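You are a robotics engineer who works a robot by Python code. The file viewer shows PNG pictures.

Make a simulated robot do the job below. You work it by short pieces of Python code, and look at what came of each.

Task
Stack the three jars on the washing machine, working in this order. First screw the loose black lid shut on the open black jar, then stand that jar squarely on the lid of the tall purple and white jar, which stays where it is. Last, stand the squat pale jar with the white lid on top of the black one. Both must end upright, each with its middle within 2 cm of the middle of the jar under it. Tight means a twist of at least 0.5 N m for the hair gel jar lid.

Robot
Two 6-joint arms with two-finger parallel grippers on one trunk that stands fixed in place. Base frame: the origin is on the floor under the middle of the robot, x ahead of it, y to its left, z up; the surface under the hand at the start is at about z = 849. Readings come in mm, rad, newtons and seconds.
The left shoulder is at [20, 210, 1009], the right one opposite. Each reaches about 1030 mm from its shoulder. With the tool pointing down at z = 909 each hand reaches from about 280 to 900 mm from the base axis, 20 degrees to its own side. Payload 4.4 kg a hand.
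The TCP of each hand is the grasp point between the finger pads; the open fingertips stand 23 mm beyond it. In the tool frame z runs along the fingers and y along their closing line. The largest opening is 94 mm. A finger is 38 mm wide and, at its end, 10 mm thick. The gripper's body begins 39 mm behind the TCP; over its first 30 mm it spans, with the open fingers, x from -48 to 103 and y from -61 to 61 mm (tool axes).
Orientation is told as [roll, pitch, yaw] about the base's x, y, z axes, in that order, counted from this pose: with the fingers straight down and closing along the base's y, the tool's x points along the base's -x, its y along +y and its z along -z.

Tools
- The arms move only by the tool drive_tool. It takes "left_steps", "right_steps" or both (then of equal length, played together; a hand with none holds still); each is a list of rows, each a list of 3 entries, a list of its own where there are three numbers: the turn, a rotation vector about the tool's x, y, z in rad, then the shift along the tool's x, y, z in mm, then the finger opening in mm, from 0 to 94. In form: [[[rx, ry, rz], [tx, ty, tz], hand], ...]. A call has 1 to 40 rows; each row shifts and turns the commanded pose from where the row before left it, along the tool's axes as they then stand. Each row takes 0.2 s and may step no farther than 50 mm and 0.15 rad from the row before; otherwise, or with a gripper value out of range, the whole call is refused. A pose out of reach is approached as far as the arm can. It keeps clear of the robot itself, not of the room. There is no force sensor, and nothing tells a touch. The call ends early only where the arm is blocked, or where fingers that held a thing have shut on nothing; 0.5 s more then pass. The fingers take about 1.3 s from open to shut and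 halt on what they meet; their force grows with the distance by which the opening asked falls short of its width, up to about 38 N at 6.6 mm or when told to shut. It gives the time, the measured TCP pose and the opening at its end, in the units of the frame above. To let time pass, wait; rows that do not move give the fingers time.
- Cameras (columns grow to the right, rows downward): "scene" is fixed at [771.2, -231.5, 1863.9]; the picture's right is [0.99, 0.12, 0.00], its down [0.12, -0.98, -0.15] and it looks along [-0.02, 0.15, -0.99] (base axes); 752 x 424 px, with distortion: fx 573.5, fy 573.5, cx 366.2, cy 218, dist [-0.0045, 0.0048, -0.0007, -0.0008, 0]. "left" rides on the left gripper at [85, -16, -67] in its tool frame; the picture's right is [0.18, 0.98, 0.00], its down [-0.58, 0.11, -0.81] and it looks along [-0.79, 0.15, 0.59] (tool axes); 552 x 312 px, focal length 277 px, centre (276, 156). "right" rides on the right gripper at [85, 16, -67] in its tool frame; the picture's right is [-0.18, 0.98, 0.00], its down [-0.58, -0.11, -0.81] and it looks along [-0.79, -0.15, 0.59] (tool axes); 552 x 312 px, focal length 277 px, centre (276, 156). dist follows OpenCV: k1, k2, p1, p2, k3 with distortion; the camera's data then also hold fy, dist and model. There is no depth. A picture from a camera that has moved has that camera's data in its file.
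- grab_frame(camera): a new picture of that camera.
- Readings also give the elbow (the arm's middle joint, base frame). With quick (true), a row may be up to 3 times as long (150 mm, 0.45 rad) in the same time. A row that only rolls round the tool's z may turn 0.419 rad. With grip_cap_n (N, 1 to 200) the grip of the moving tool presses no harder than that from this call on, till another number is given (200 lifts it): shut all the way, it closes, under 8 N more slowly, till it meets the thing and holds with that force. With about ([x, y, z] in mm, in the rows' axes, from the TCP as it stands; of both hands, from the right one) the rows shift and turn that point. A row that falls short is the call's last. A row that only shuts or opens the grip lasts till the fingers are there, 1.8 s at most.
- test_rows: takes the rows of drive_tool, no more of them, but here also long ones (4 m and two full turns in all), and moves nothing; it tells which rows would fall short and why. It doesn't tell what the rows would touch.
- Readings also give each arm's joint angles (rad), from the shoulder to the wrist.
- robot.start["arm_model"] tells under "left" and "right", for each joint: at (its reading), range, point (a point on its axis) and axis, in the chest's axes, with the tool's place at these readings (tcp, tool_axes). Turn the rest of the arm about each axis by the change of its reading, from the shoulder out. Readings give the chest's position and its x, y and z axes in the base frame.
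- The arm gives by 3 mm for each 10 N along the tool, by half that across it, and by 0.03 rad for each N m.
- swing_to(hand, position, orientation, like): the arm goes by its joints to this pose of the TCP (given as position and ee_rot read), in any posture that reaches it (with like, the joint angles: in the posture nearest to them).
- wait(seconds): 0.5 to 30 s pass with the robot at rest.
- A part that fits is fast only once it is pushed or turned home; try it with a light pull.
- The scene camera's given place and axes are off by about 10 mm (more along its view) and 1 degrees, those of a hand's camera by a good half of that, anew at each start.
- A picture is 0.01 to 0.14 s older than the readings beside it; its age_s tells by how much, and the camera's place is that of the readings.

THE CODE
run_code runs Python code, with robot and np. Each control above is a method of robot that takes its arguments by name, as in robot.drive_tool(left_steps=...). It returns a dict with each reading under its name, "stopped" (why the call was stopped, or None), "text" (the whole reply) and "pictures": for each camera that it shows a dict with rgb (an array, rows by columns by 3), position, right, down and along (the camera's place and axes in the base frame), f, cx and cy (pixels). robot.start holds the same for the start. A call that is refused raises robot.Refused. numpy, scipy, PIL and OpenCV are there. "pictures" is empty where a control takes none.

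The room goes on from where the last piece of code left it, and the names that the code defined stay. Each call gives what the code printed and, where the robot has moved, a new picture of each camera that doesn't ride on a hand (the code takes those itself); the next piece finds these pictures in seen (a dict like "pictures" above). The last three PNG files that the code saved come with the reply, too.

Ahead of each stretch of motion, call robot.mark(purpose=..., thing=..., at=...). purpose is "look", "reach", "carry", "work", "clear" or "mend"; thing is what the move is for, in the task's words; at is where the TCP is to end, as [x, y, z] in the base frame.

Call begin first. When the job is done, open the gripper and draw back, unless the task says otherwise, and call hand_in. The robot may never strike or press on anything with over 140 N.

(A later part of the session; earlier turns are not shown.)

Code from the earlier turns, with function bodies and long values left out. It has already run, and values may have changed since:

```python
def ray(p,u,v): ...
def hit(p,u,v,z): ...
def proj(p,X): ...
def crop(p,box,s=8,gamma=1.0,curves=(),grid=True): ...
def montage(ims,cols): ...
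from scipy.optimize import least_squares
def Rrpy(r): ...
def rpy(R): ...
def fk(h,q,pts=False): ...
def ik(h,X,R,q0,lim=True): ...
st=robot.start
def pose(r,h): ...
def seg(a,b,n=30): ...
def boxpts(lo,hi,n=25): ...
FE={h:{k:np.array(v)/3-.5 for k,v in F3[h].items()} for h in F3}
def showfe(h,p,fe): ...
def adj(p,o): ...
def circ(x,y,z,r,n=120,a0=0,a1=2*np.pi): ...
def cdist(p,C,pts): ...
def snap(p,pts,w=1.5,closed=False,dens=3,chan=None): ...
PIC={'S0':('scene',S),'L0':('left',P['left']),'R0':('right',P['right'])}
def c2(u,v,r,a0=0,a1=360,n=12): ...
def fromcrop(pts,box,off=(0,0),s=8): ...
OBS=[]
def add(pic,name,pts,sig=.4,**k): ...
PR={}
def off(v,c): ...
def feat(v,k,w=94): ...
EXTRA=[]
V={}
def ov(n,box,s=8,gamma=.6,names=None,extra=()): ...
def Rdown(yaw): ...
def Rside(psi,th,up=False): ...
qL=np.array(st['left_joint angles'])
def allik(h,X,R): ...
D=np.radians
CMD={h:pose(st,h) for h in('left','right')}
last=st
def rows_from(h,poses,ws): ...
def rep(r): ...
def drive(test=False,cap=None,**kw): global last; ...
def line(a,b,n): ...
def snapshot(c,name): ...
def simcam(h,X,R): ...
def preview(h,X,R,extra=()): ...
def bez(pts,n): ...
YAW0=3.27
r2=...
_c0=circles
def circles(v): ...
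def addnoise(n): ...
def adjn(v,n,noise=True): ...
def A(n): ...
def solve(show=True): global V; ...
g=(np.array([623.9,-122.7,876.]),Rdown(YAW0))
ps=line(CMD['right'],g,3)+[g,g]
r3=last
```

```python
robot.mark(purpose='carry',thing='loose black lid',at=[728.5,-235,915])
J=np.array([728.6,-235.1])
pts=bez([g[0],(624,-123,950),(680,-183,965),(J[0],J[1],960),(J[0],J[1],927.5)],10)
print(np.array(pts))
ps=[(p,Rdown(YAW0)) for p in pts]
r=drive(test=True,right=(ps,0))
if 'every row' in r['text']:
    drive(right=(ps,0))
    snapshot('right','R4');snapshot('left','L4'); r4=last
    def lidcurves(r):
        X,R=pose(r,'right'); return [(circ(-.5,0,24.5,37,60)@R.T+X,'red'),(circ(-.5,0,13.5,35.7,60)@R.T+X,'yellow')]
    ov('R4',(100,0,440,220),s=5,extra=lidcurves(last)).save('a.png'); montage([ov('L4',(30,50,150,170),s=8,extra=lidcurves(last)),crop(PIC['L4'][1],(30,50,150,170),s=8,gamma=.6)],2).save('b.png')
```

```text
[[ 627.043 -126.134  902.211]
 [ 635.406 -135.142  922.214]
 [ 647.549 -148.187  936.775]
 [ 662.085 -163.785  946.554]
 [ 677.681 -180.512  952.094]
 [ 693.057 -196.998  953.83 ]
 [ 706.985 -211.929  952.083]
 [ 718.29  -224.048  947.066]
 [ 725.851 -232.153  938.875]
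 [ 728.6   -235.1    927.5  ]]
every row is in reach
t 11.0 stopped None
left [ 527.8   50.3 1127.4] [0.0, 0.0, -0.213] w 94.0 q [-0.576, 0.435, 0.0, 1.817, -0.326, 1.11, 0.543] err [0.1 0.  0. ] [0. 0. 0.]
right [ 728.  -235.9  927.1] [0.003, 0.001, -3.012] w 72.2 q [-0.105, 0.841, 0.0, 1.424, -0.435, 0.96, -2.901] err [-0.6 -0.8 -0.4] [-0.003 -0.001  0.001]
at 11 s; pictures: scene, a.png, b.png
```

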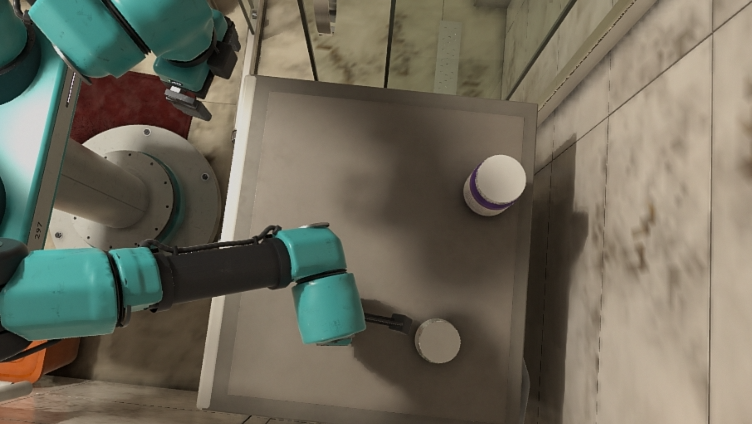

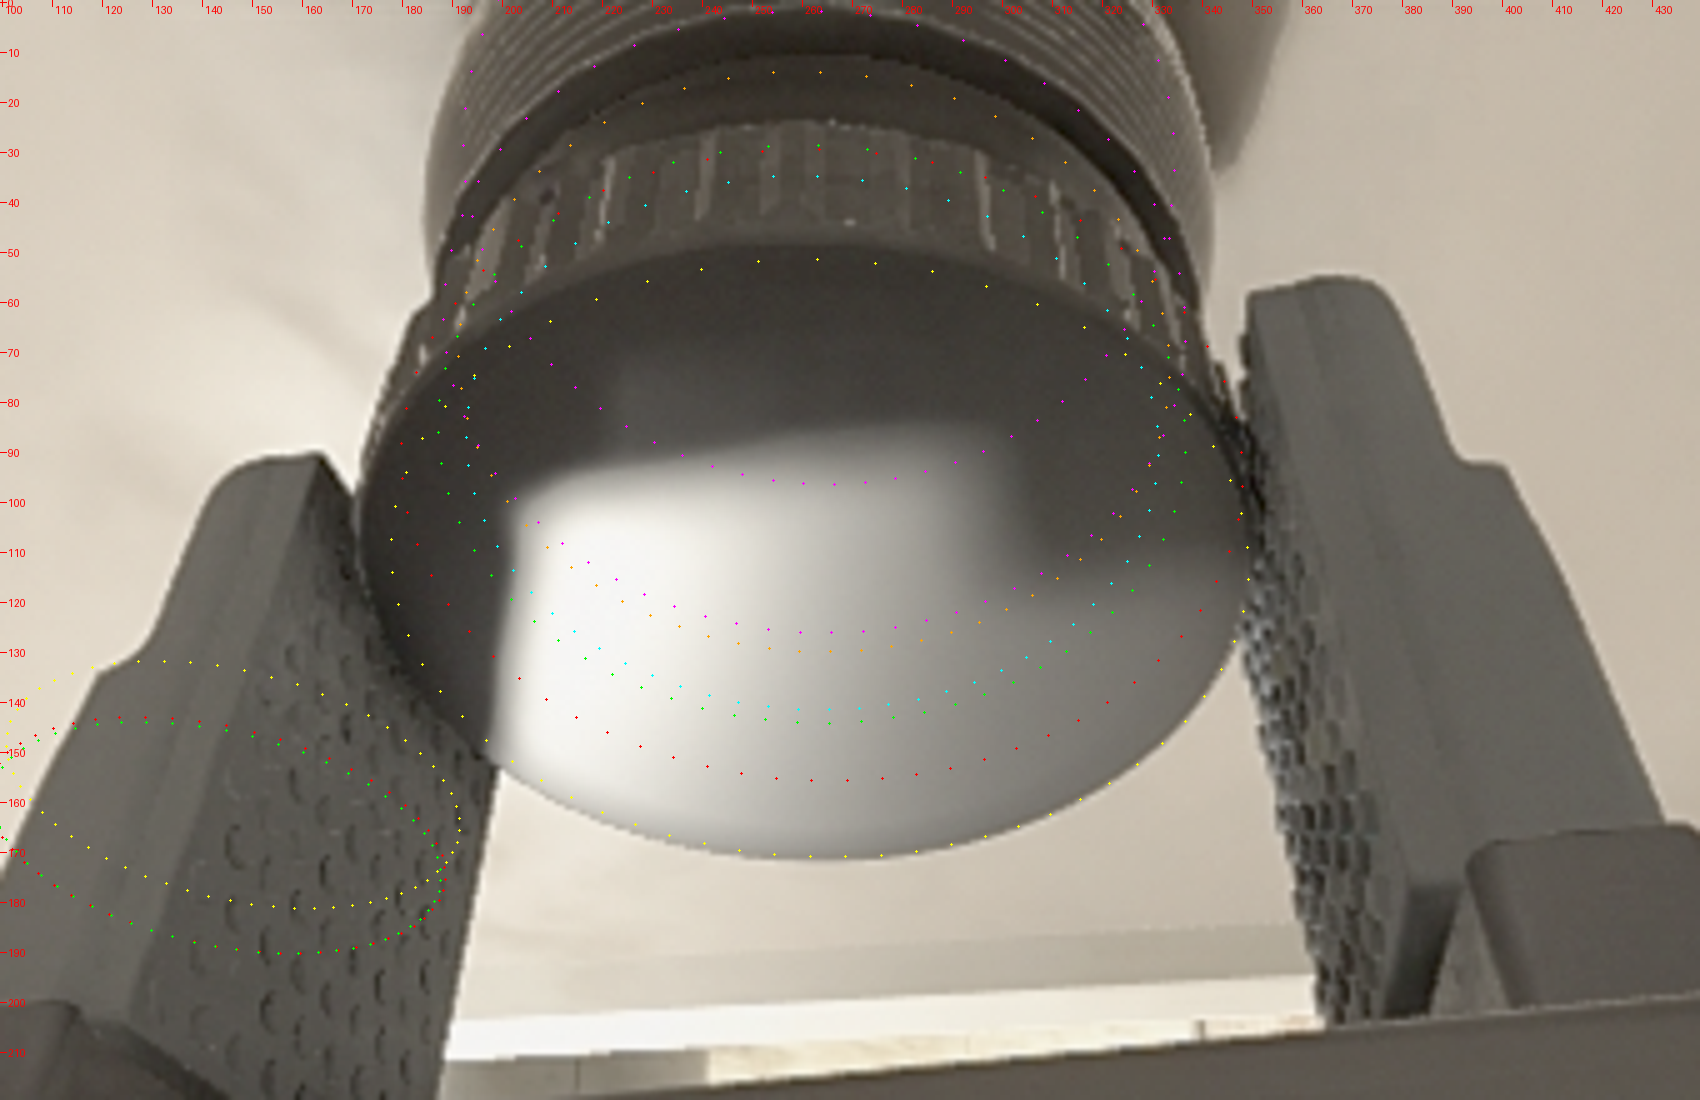

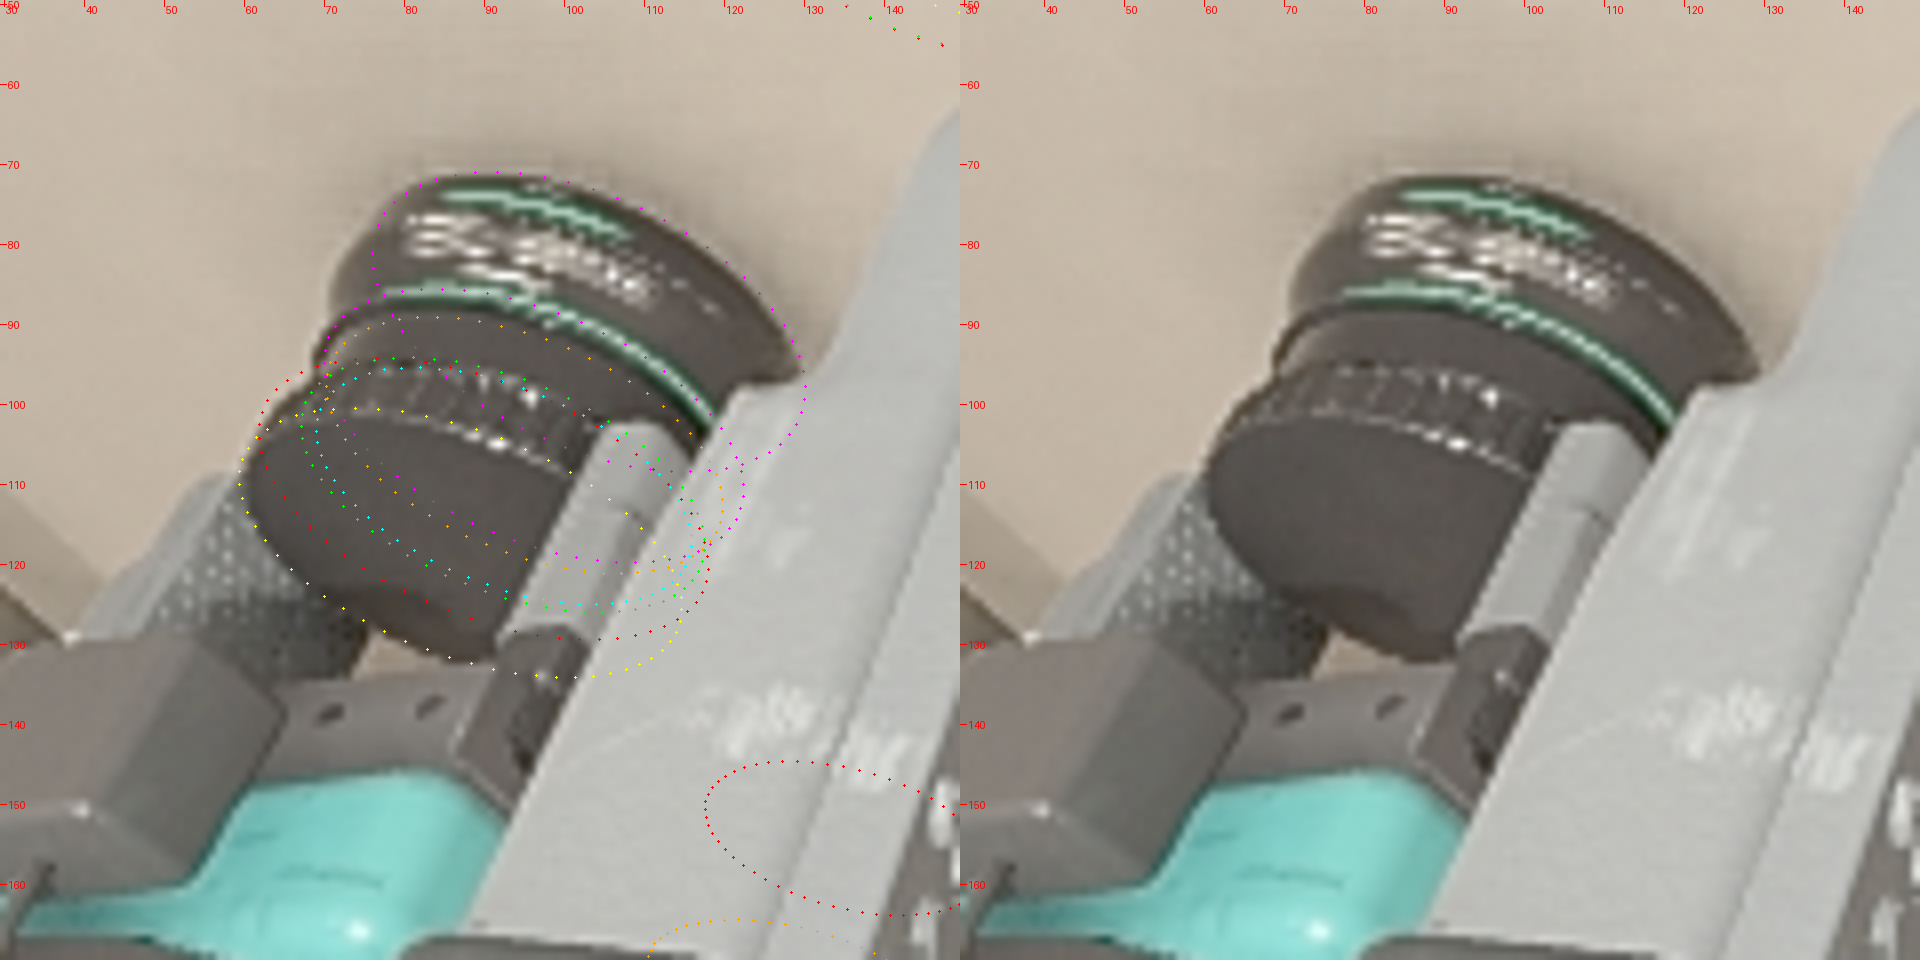

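```python
for n,r in(('R0',st),('R2',r2),('R3',r3),('R4',r4)):
    X,R=pose(r,'right'); p=PIC[n][1]; print(n,R.T@(p['position']-X),R.T@p['along'],R.T@p['right'])
b=(100,0)
add('R4','hflat',fromcrop([(500,770),(590,815),(700,848),(820,860),(950,845),(1070,800),(1170,725),(1230,650)],b,s=5))
add('R4','hflat',fromcrop([(430,385),(520,318),(640,267),(790,243),(930,257),(1050,298)],b,s=5),sig=.8)
add('R3','hbot',fromcrop([(450,260),(510,205),(600,162),(700,132),(800,121),(900,131),(1000,160),(1100,215),(1160,265)],b,s=5),sig=.8); o=OBS.pop(); OBS.append(('R4',)+o[1:])
add('R4','neckbase',fromcrop([(475,235),(530,165),(610,108),(700,70),(810,54),(920,66),(1020,108),(1100,175),(1150,245)],b,s=5),sig=.6)
add('L4','hflat',fromcrop([(1207,480),(1222,530),(1265,582),(1330,630),(1400,657),(1450,663)],(30,50),(960,0)))
addnoise('R4')
PR.update(hx=(728,5),hy=(-235,5),hz=(913,5),nr=(34,2))
_c1=circles
def circles(v):
    C=_c1(v); C['hflat']=(v['hx'],v['hy'],v['hz'],v['lr']-v['lch']); C['hbot']=(v['hx'],v['hy'],v['hz']-v['lh'],v['lr']); C['neckbase']=(v['jx'],v['jy'],v['tz']+v['nb'],v['nr']); return C
solve()
montage([ov('R4',(150,0,370,190),s=5),ov('L4',(30,50,150,170),s=8)],2).save('a.png')
```

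```text
R0 [ 84.541  15.757 -67.415] [-0.793 -0.149  0.591] [-0.185  0.983 -0.001]
R2 [ 84.961  16.619 -65.466] [-0.794 -0.148  0.59 ] [-0.184  0.983 -0.001]
R3 [ 84.234  16.029 -68.168] [-0.793 -0.147  0.591] [-0.184  0.983 -0.002]
R4 [ 86.965  15.161 -68.568] [-0.794 -0.147  0.59 ] [-0.183  0.983 -0.001]
S0 lidtop -0.41/0.74; S0 jarin -0.05/0.49; S0 paletop -0.05/0.26; S0 purtop -0.01/0.26; S0 purbot -0.15/0.42; L0 lidtop 0.00/0.17; L0 lidbot 0.13/0.26; L0 jartop 0.24/0.29; L0 jarin 0.09/0.68; L0 jarbot 0.25/0.29; L0 purbot 0.27/0.94; L0 purtop -0.04/0.63; R0 palebot -0.04/0.41; R0 paletop 0.02/0.49; R2 lidtop 0.17/0.28; R2 lidflat 0.33/0.36; R1 lidtop -0.16/0.22; R1 lidflat -0.52/0.62; R1 lidbot -0.02/0.15; R1 jartop -0.11/0.17; R1 jarin -0.06/0.28; R1 jarin -0.03/0.47; R1 jarbot -0.09/0.75; R1 green 0.10/0.41; L0 green -0.14/0.24; R1 neckbase 0.11/0.34; R1 paletop -0.04/0.14; R1 paletop 0.12/0.30; R1 palebot 0.11/0.40; R4 hflat -0.11/0.28; R4 hflat -0.04/0.44; R4 hbot -0.15/0.54; R4 neckbase -0.01/0.33; L4 hflat 0.17/0.68; 
cost 86.55382214420216 scene0=9.4±7.4 scene1=-3.4±6.9 scene2=-22.0±3.7 scene3=6.9±6.9 scene4=2.0±7.3 scene5=13.7±3.5 left0=-13.6±1.9 left1=2.3±1.3 left2=-5.5±0.9 left3=-3.1±0.2 left4=-4.3±0.5 left5=-5.4±0.6 right0=-0.5±2.3 right1=-4.2±1.7 right2=11.6±0.9 right3=6.0±0.2 right4=-1.2±0.5 right5=1.4±0.6 tz=851.1±0.8 lx=624.0±0.3 ly=-122.3±0.3 lh=11.2±0.5 lr=37.1±0.3 jx=728.8±0.4 jy=-235.3±0.3 jh=46.2±0.5 jri=31.3±0.1 jw=2.2±0.3 jrb=40.2±1.5 jsh=42.0±5.0 jdr=1.4±1.4 px=903.7±1.1 py=-260.3±0.6 ph=48.2±0.6 pr=33.3±0.3 pdr=1.5±0.7 ux=961.2±1.5 uy=5.2±1.3 uh=112.9±1.4 ur=39.7±0.8 urb=40.1±1.1 tx=18.2±0.2 tzz=22.6±0.6 fy=47.6±0.2 bx=18.1±0.3 bz=-28.1±0.6 Bx=26.0±0.3 Bz=-47.9±0.6 B1=39.2±0.3 B2=21.5±0.2 rx=25.2±0.5 rz=-39.0±0.6 ry=47.0±0.4 lch=1.3±0.3 gh=30.6±1.0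 gr=36.0±0.6 nb=35.6±0.9 pp=-0.6±0.3 eb=0.0±0.3 hx=729.8±0.5 hy=-235.1±0.3 hz=915.5±0.7 nr=34.1±0.3
at 11 s; pictures: none, as the robot has not moved
```

```python
r=robot.grab_frame(camera='right'); print(r['text'][:600]); print(r['pictures']['right']['position'],PIC['R4'][1]['position'])
MOUNT={'left':np.array([85,-16,-67.]),'right':np.array([85,16,-67.])}
r1={'right_position':[639.2,-264.6,1001.2],'right_ee_rot':[-0.003,0,1.252]}
def fixpos(n,r,w=.5):
    h,p=PIC[n]; X,R=pose(r,h); p.setdefault('pos0',p['position'].copy()); p['position']=p['pos0']*(1-w)+w*(X+R@MOUNT[h])
for n,r in(('R1',r1),('R2',r2),('R3',r3),('R4',r4)): fixpos(n,r)
for n in('R0','L0','L4'): fixpos(n,st,1)
PIC['L4']=('left',dict(PIC['L0'][1],rgb=PIC['L4'][1]['rgb']))
OBS[:]=[(('L0',)+o[1:]) if o[0]=='L4' else o for o in OBS]
def addnoise(n):
    for i in range(6): PR[f'{n}_{i}']=(0,1.0 if i<3 else .6)
for n in('L0','R0','R1','R2','R4'): addnoise(n)
solve(False)
a=A('R4'); a0=adjn(V,'R4',False); X,R=pose(r4,'right')
Rc=np.stack([a['right'],a['down'],a['along']],1); Rc0=np.stack([a0['right'],a0['down'],a0['along']],1)
Xn=PIC['R4'][1]['position']-R@MOUNT['right']
for nm,c in(('lid',[V['hx'],V['hy'],V['hz']]),('rim',[V['jx'],V['jy'],V['tz']+V['jh']])):
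    print(nm,'in tool',R.T@(Rc0@Rc.T@(np.array(c)-a['position'])+a0['position']-Xn))
```

```text
taken
[ 816.1 -239.5  995.8] [ 816.1 -239.5  995.8]

cost 78.72918813350185 scene0=10.0±7.5 scene1=-3.3±6.9 scene2=-22.0±3.8 scene3=6.0±6.8 scene4=2.8±7.3 scene5=15.3±3.8 left0=-11.2±2.4 left1=1.1±1.7 left2=-4.6±1.0 left3=-4.0±0.2 left4=-3.0±0.5 left5=-6.6±0.7 right0=0.3±2.5 right1=-3.9±1.8 right2=11.2±0.9 right3=5.9±0.2 right4=-0.5±0.5 right5=1.5±0.7 tz=851.8±0.9 lx=623.7±0.5 ly=-122.4±0.4 lh=11.0±0.5 lr=37.2±0.3 jx=727.9±0.5 jy=-235.2±0.4 jh=46.3±0.5 jri=31.2±0.2 jw=2.2±0.3 jrb=39.9±1.5 jsh=42.0±5.0 jdr=1.4±1.4 px=902.5±1.2 py=-260.1±0.7 ph=48.1±0.6 pr=33.1±0.3 pdr=1.5±0.6 ux=959.8±1.6 uy=4.7±1.4 uh=112.8±1.4 ur=39.6±0.8 urb=39.9±1.1 tx=18.3±0.2 tzz=22.7±0.6 fy=47.6±0.3 bx=18.0±0.3 bz=-28.0±0.6 Bx=26.0±0.4 Bz=-48.0±0.6 B1=39.2±0.3 B2=21.5±0.2 rx=25.2±0.5 rz=-39.1±0.6 ry=47.0±0.4 lch=1.4±0.3 gh=30.5±1.0 gr=35.6±0.7 nb=35.7±0.9 pp=-0.6±0.3 eb=0.0±0.3 hx=727.8±0.6 hy=-234.9±0.5 hz=914.9±0.8 nr=33.8±0.3
lid in tool [-0.238  0.21  12.684]
rim in tool [-0.241  0.452 29.453]
at 11 s; pictures: none, as the robot has not moved
```

```python
J=np.array([728.5,-235.3])
ps=[(np.r_[J,z],Rdown(YAW0)) for z in(923.5,920,917,914.5)]
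drive(right=(ps,0))
snapshot('right','R5');snapshot('left','L5'); r5=last
montage([crop(PIC['R5'][1],(130,0,390,200),s=4,gamma=.6),crop(PIC['L5'][1],(30,50,150,150),s=8,gamma=.6)],2).save('a.png')
```

```text
t 12.0 stopped None
left [ 527.6   50.4 1127.5] [0.0, 0.0, -0.213] w 94.0 q [-0.576, 0.435, 0.0, 1.817, -0.326, 1.11, 0.543] err [-0.1  0.1  0.1] [0. 0. 0.]
right [ 728.9 -235.9  916.6] [0.003, 0.001, -3.013] w 72.2 q [-0.098, 0.852, 0.0, 1.431, -0.44, 0.941, -2.897] err [ 0.4 -0.6  2.1] [-0.003 -0.001  0.   ]
at 12 s; pictures: scene
```

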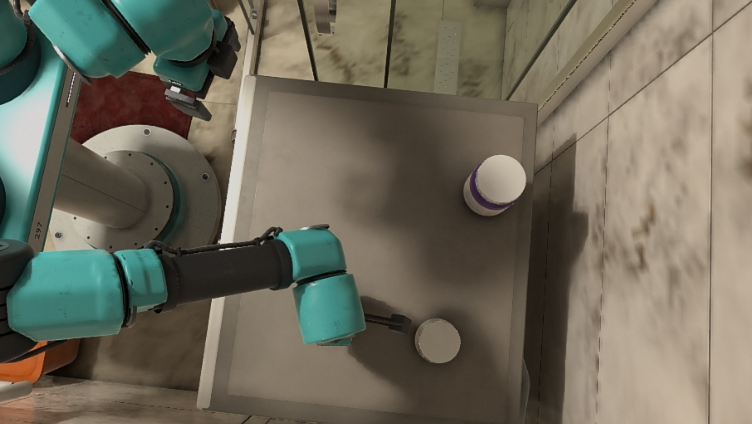

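```python
for r in(r2,r3,r4,r5): print(fk('right',r['right_joint angles'])[0],r['right_position'])
X,R=pose(r5,'right'); print(PIC['R5'][1]['position']-R@MOUNT['right'])
NF=[0]
def save(im):
    NF[0]+=1; im.save(f'p{NF[0]}.png'); print('saved',f'p{NF[0]}.png')
save(montage([crop(PIC['R5'][1],(130,0,390,200),s=4,gamma=.6),crop(PIC['L5'][1],(30,50,150,150),s=8,gamma=.6)],2))
```

```text
[ 623.527 -122.681  904.615] [624.1, -122.0, 906.1]
[ 623.407 -123.316  875.352] [624.6, -123.1, 875.9]
[ 729.093 -234.956  928.161] [728.0, -235.9, 927.1]
[ 729.064 -235.882  917.285] [728.9, -235.9, 916.6]
[ 728.242 -236.423  917.667]
saved p1.png
at 12 s; pictures: none, as the robot has not moved
```

View /workdir/runs/start0/p1.png

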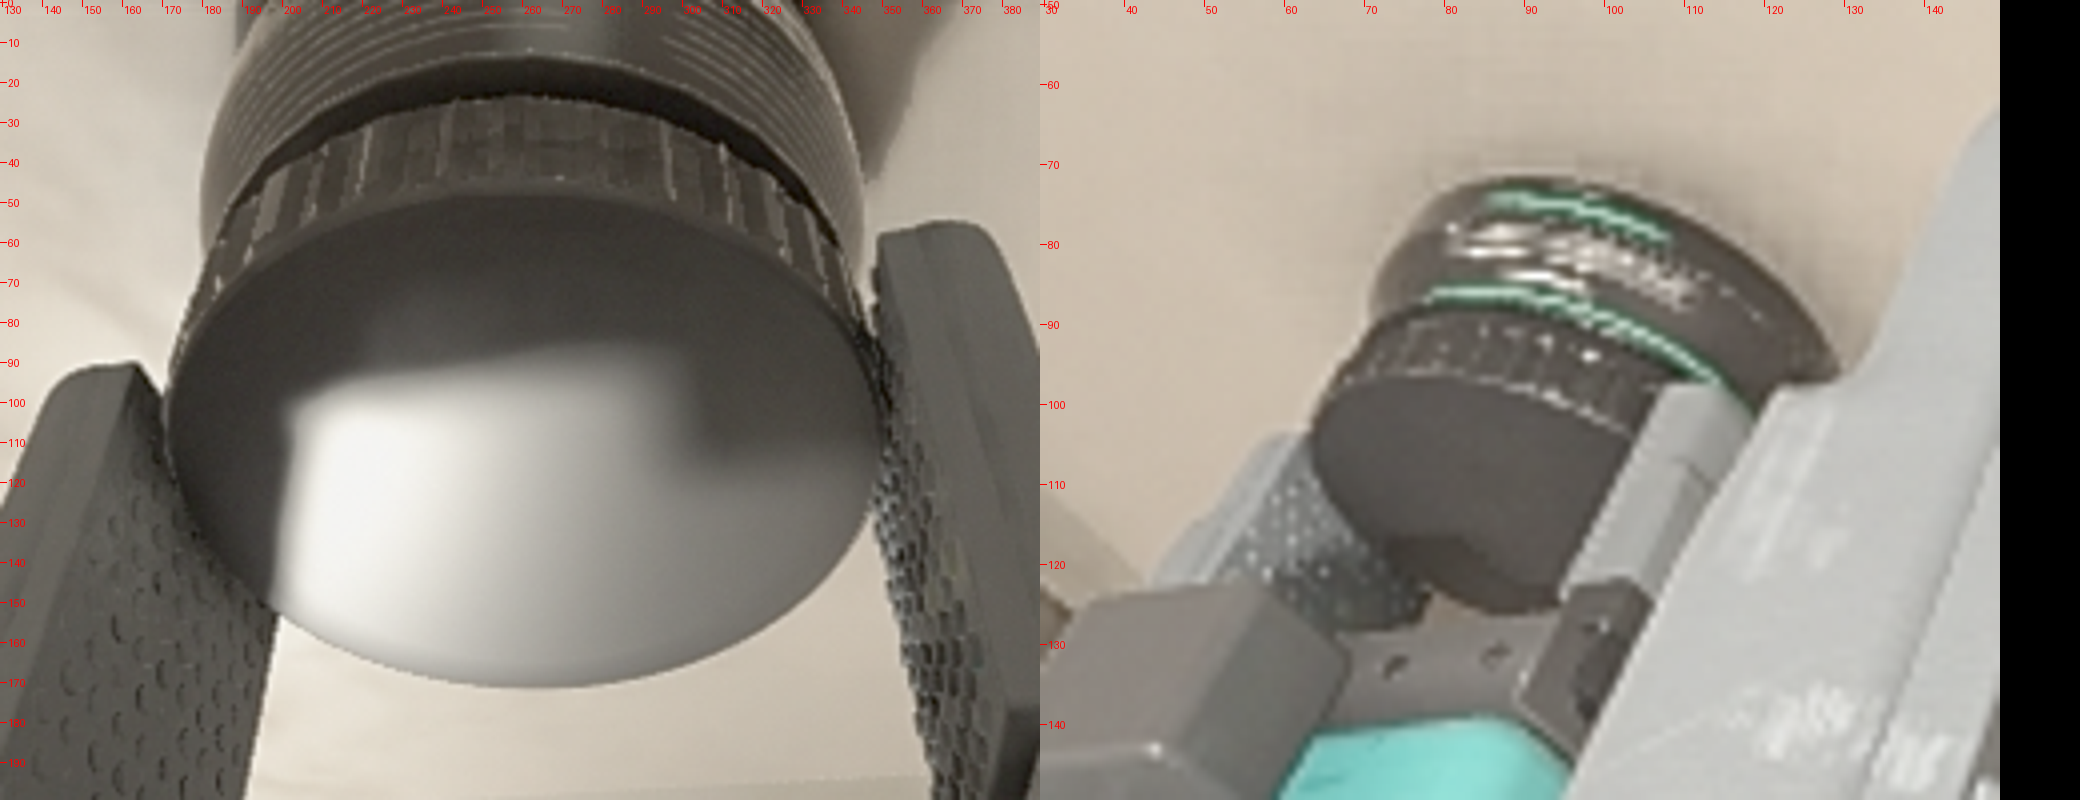

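```python
robot.mark(purpose='work',thing='black lid on the black jar',at=[728.5,-235.3,912])
n=22; yaw=YAW0; zc=914.5
ps=[(np.r_[J,zc-1.5*(i+1)/n],Rdown(yaw-.147*(i+1))) for i in range(n)]
yaw-=.147*n; zc-=1.5
drive(right=(ps,0))
def look2(k):
    snapshot('right',f'R{k}');snapshot('left',f'L{k}')
    X,R=pose(last,'right'); print('fk',fk('right',last['right_joint angles'])[0],'cam',PIC[f'R{k}'][1]['position']-R@MOUNT['right'])
    save(montage([crop(PIC[f'R{k}'][1],(130,0,390,200),s=4,gamma=.6),crop(PIC[f'L{k}'][1],(30,50,160,150),s=8,gamma=.6)],1))
look2(6); r6=last
```

```text
t 16.9 stopped None
left [ 527.6   50.3 1127.5] [0.0, 0.0, -0.213] w 94.0 q [-0.576, 0.435, 0.0, 1.817, -0.326, 1.11, 0.543] err [-0.1  0.   0.1] [0. 0. 0.]
right [ 728.3 -234.6  914.4] [0.001, 0.001, 0.041] w 72.2 q [-0.096, 0.855, 0.0, 1.429, -0.433, 0.941, 0.328] err [-0.2  0.7  1.4] [0.001 0.001 0.005]
fk [ 728.687 -235.8    915.044] cam [ 730.415 -236.238  915.099]
saved p2.png
at 17 s; pictures: scene, p2.png
```

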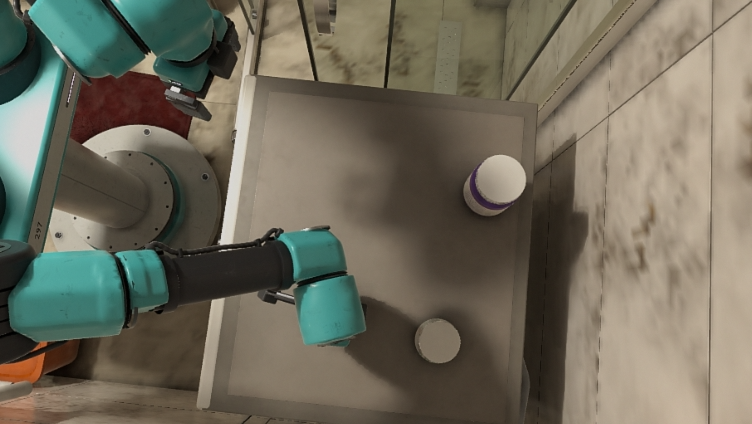

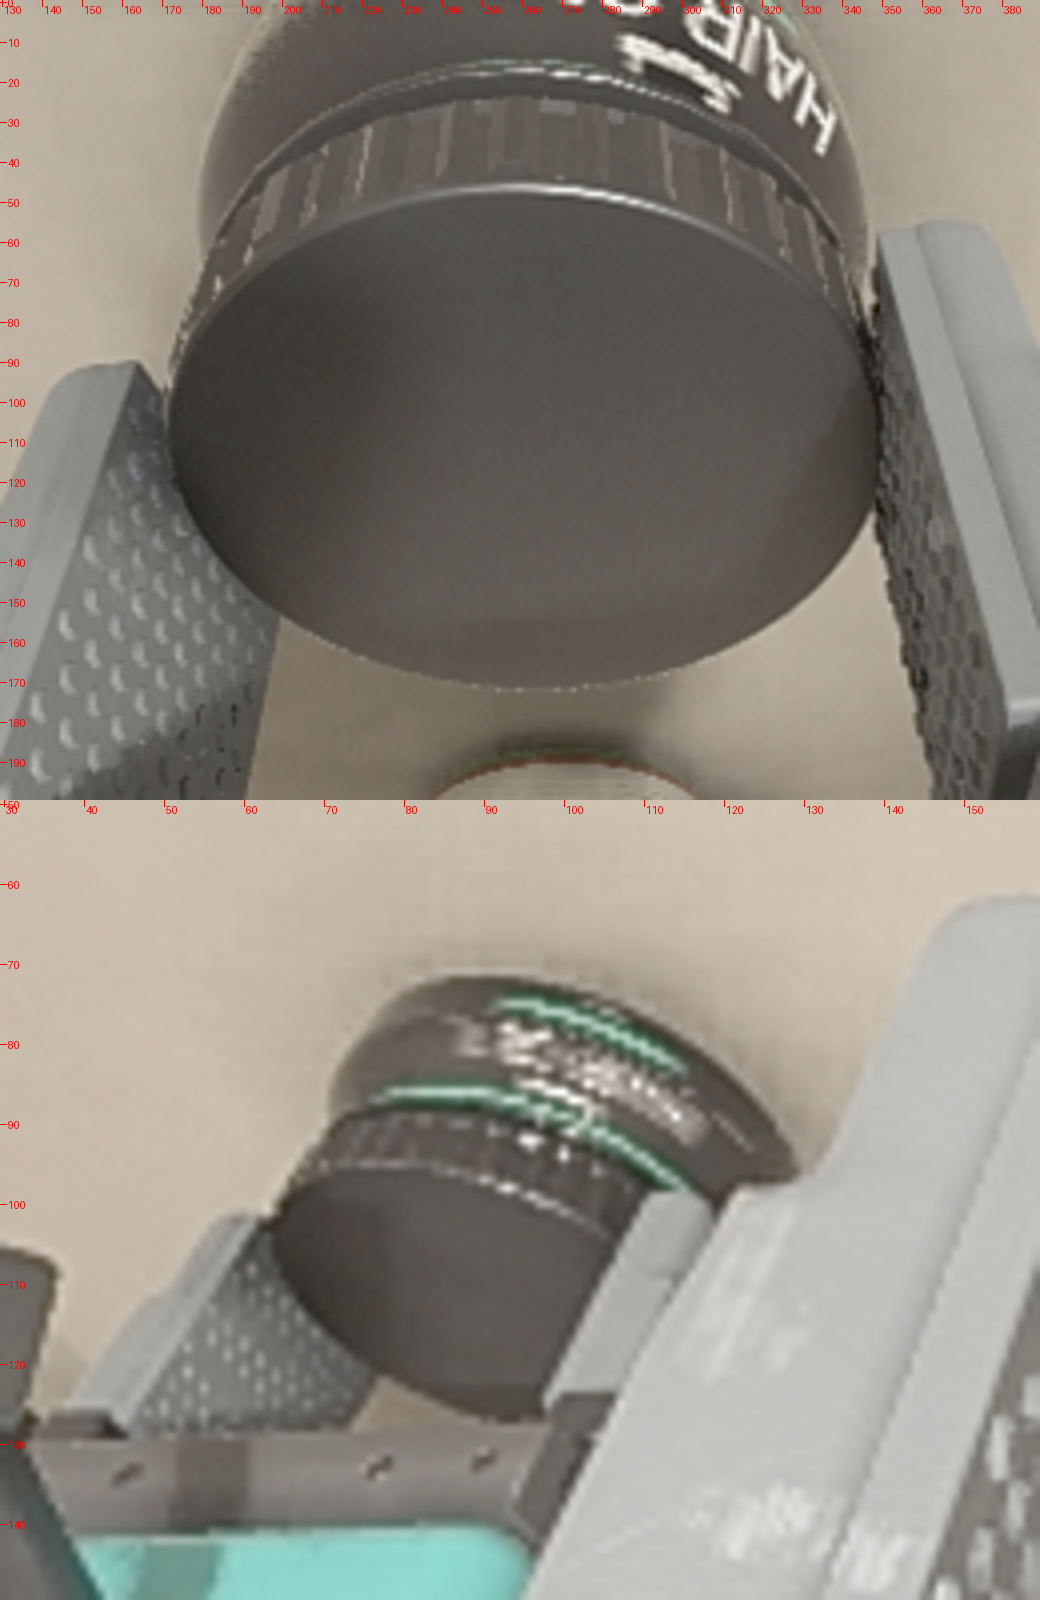

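```python
n=11
ps=[(np.r_[J,zc-min(2,(i+1))-1.0*(i+1)/n],Rdown(yaw-.147*(i+1))) for i in range(n)]
yaw-=.147*n; zc-=3
drive(right=(ps,0))
look2(7); r7=last
```

```text
t 19.5 stopped None
left [ 527.5   50.3 1127.5] [0.0, 0.0, -0.213] w 94.0 q [-0.576, 0.435, 0.0, 1.817, -0.326, 1.11, 0.543] err [-0.2  0.   0.1] [0. 0. 0.]
right [ 729.2 -236.2  914.4] [0.004, 0.0, -1.579] w 72.2 q [-0.096, 0.855, 0.0, 1.433, -0.44, 0.934, 1.953] err [ 0.7 -0.9  4.4] [-0.    -0.004  0.002]
fk [ 729.137 -235.839  914.193] cam [ 729.371 -236.068  915.037]
saved p3.png
at 19 s; pictures: scene, p3.png
```

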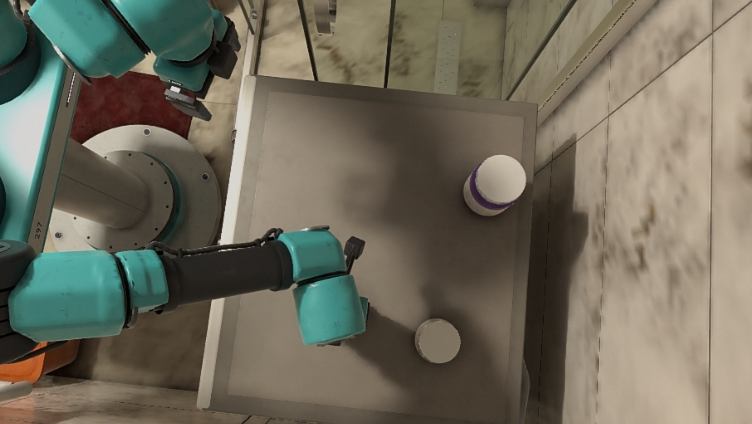

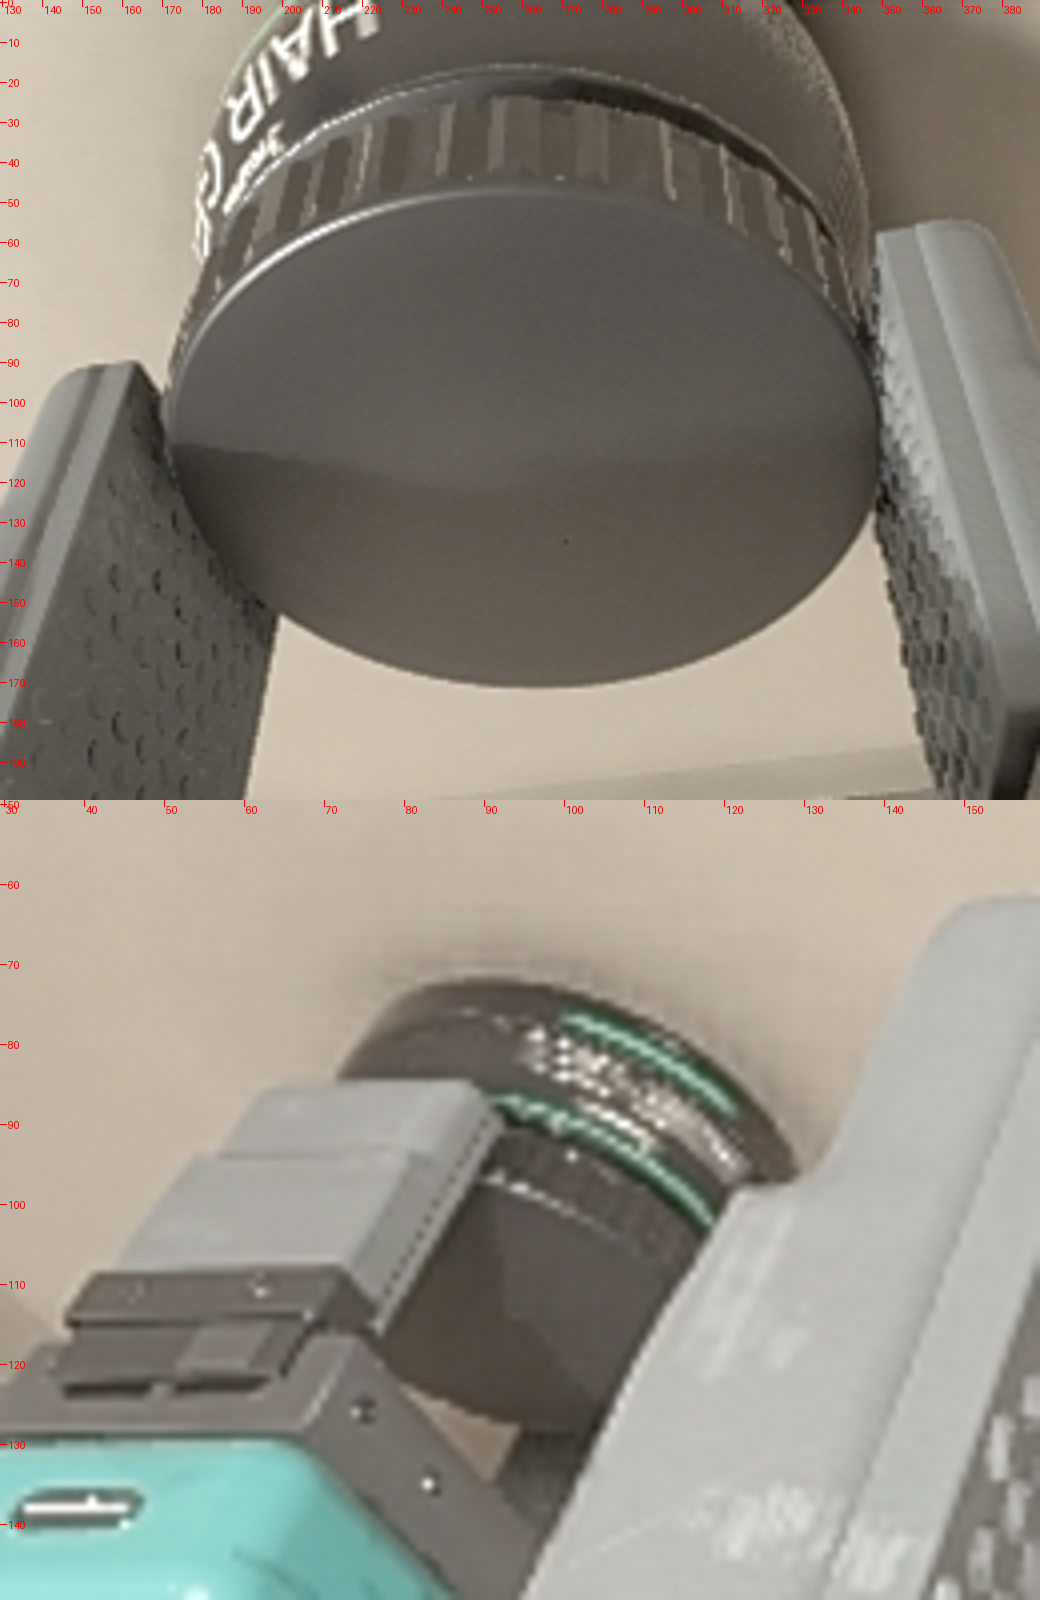

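```python
H=np.array([720.,-130]); ZR=1038.
robot.mark(purpose='carry',thing='black jar, to the left hand that holds it for tightening',at=[720,-130,ZR])
ps=[(np.r_[J,z],Rdown(yaw)) for z in(914,919,927)]
drive(right=(ps,0))
look2(8); r8=last
PSI=D(-30); U=np.array([np.cos(PSI),np.sin(PSI),0])
preL=(np.r_[H,990]-85*U,Rside(PSI,0))
qpre,e=ik('left',*preL,[-.5,.95,0,1.9,0,-1,-.3]); print(qpre,e,rpy(preL[1]))
for t in np.linspace(0,1,9):
    X,R,pp=fk('left',qL*(1-t)+qpre*t,True); print(X,X+R@np.array([103,-16,-67]),pp[5],pp[3])
```

```text
t 20.5 stopped None
left [ 527.7   50.3 1127.4] [0.0, 0.0, -0.213] w 94.0 q [-0.576, 0.435, 0.0, 1.815, -0.326, 1.11, 0.543] err [0. 0. 0.] [0. 0. 0.]
right [ 729.1 -234.8  923.7] [0.004, 0.0, -1.581] w 72.2 q [-0.103, 0.843, 0.0, 1.428, -0.433, 0.951, 1.951] err [ 0.6  0.5 -3.3] [-0.    -0.004  0.   ]
fk [ 728.739 -234.628  924.977] cam [ 729.202 -235.635  925.037]
saved p4.png
solution.py:74: UserWarning: Gimbal lock detected. Setting third angle to zero since it is not possible to uniquely determine all angles.
[-0.519  0.885  0.     2.044  0.024 -1.185 -0.311] 2.796504185985107e-13 [-0.524 -1.571  0.   ]
[ 527.365   50.862 1127.226] [ 423.444   56.837 1194.448] [ 527.799   50.753 1304.226] [ 216.435  228.874 1434.844]
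[ 552.954    7.271 1089.91 ] [ 443.259   33.67  1141.135] [ 533.216   38.251 1263.057] [ 236.275  214.077 1425.555]
[ 576.092  -31.666 1060.041] [ 463.045    9.234 1090.067] [ 535.673   27.619 1221.845] [ 255.59   199.519 1414.858]
[ 596.942  -63.8   1037.053] [ 483.159  -15.053 1042.628] [ 535.227   18.836 1180.899] [ 274.31   185.238 1402.788]
[ 615.299  -87.469 1020.033] [503.775 -37.344 999.936] [ 531.961   11.868 1140.515] [ 292.365  171.271 1389.388]
[ 630.542 -101.631 1007.881] [524.725 -55.573 962.765] [ 525.979    6.667 1100.979] [ 309.69   157.651 1374.704]
[ 641.663 -105.959  999.475] [545.355 -67.729 931.524] [ 517.408    3.173 1062.562] [ 326.219  144.412 1358.785]
[ 647.396 -100.871  993.794] [564.467 -72.161 906.315] [ 506.394    1.312 1025.514] [ 341.89   131.584 1341.686]
[646.388 -87.5   990.   ] [580.364 -67.856 887.   ] [493.101   0.999 990.07 ] [ 356.642  119.195 1323.465]
at 20 s; pictures: scene, p4.png
```

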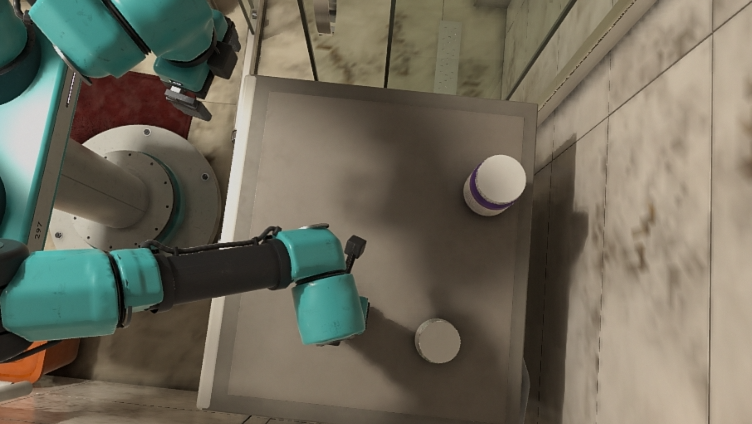

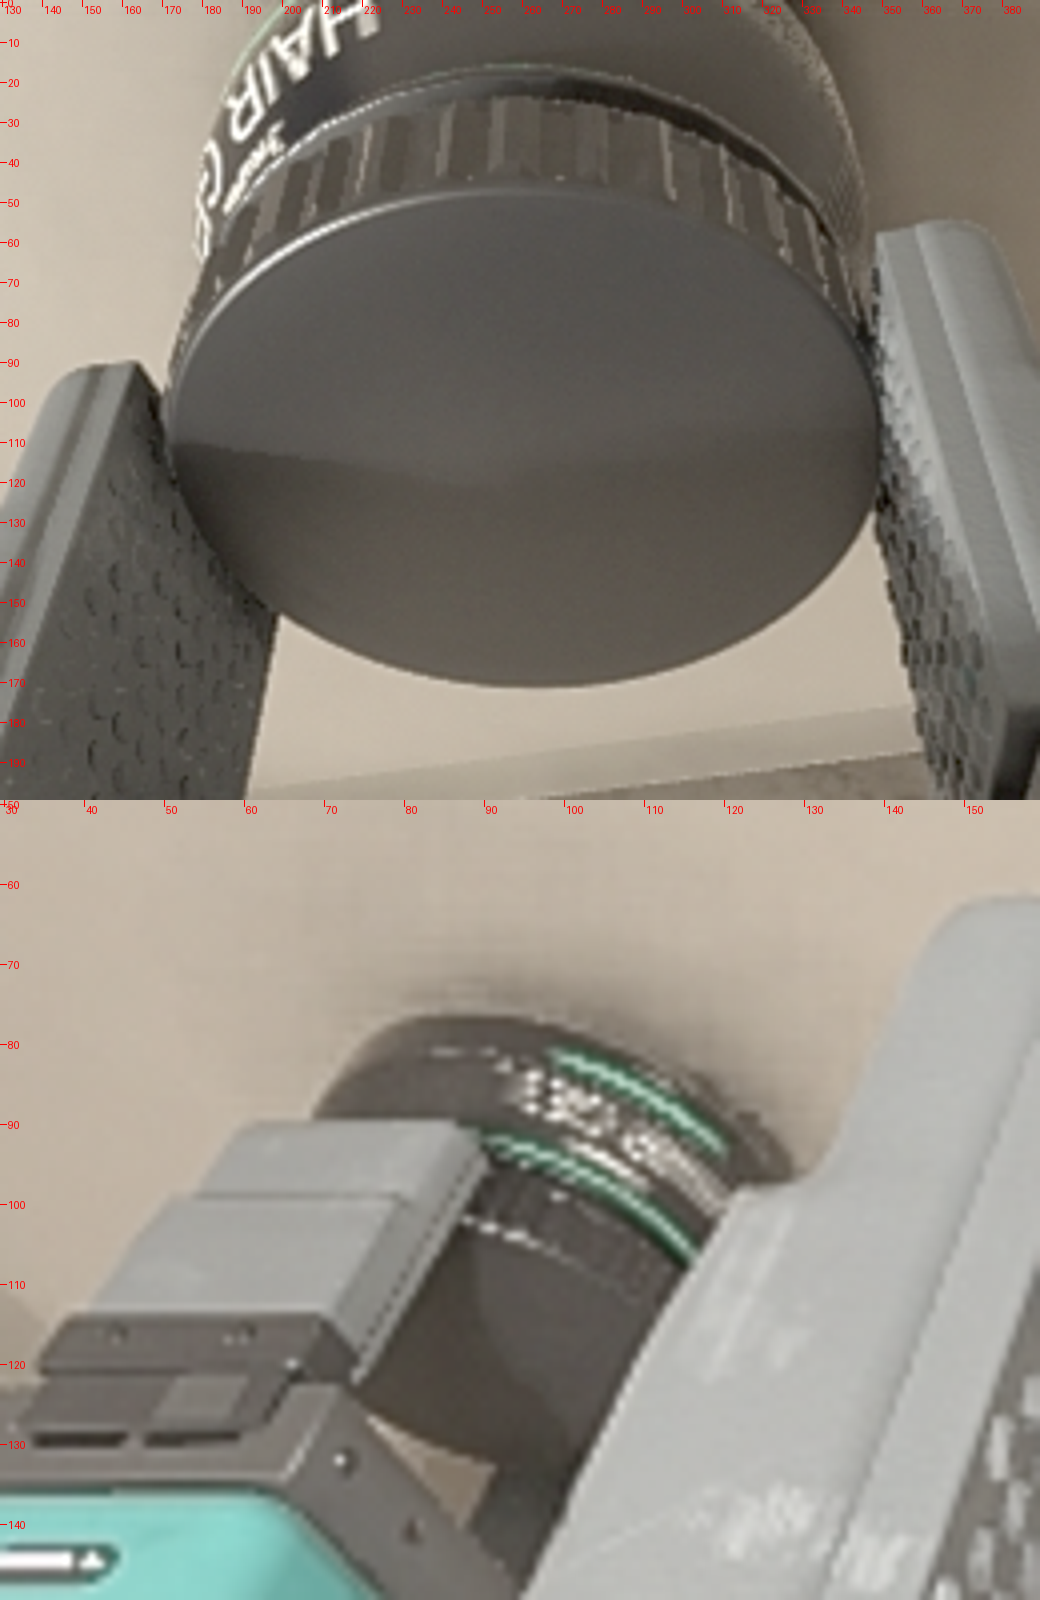

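```python
n=18; YH=PSI+np.pi/2
pts=bez([CMD['right'][0],(728,-220,1000),(722,-160,ZR),np.r_[H,ZR]],n)
ps=list(zip(pts,[Rdown(y) for y in np.linspace(yaw,YH,n+1)[1:]]))
drive(right=(ps,0)); yaw=YH; r9=last
snapshot('left','L9'); snapshot('right','R9')
robot.mark(purpose='reach',thing='black jar (hold its body)',at=(np.r_[H,992]-15*U).tolist())
preL=(np.r_[H,992]-100*U,Rside(PSI,0))
qpre,e=ik('left',*preL,qpre)
r=robot.swing_to(hand='left',position=preL[0].tolist(),orientation=[0,-np.pi/2,float(PSI)],like=qpre.tolist())
CMD['left']=preL; last=r; rep(r); r10=r
snapshot('left','L10'); snapshot('right','R10')
save(crop(PIC['L10'][1],(0,0,552,312),s=3,gamma=.6)); save(crop(PIC['R10'][1],(0,0,552,312),s=3,gamma=.6))
```

```text
t 24.6 stopped None
left [ 527.7   50.3 1127.4] [0.0, 0.0, -0.213] w 94.0 q [-0.576, 0.435, 0.0, 1.817, -0.326, 1.11, 0.543] err [0. 0. 0.] [0. 0. 0.]
right [ 719.2 -128.8 1037.1] [0.002, -0.003, 1.049] w 72.2 q [-0.297, 0.787, 0.0, 1.325, -0.361, 1.159, -0.583] err [-0.8  1.2 -0.9] [0.004 0.    0.002]
t 28.8 stopped None
left [632.7 -79.8 992. ] [-1.818, -1.567, 1.297] w 94.0 q [-0.522, 0.866, 0.0, 2.087, 0.03, -1.213, -0.309] err [-0.697  0.2    0.   ] [-0.004  0.001  0.003]
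right [ 719.2 -128.9 1036.9] [0.002, -0.005, 1.044] w 72.2 q [-0.297, 0.787, 0.0, 1.326, -0.363, 1.159, -0.581] err [-0.8  1.1 -1.1] [ 0.005 -0.001 -0.003]
saved p5.png
saved p6.png
at 29 s; pictures: scene, p5.png, p6.png
```

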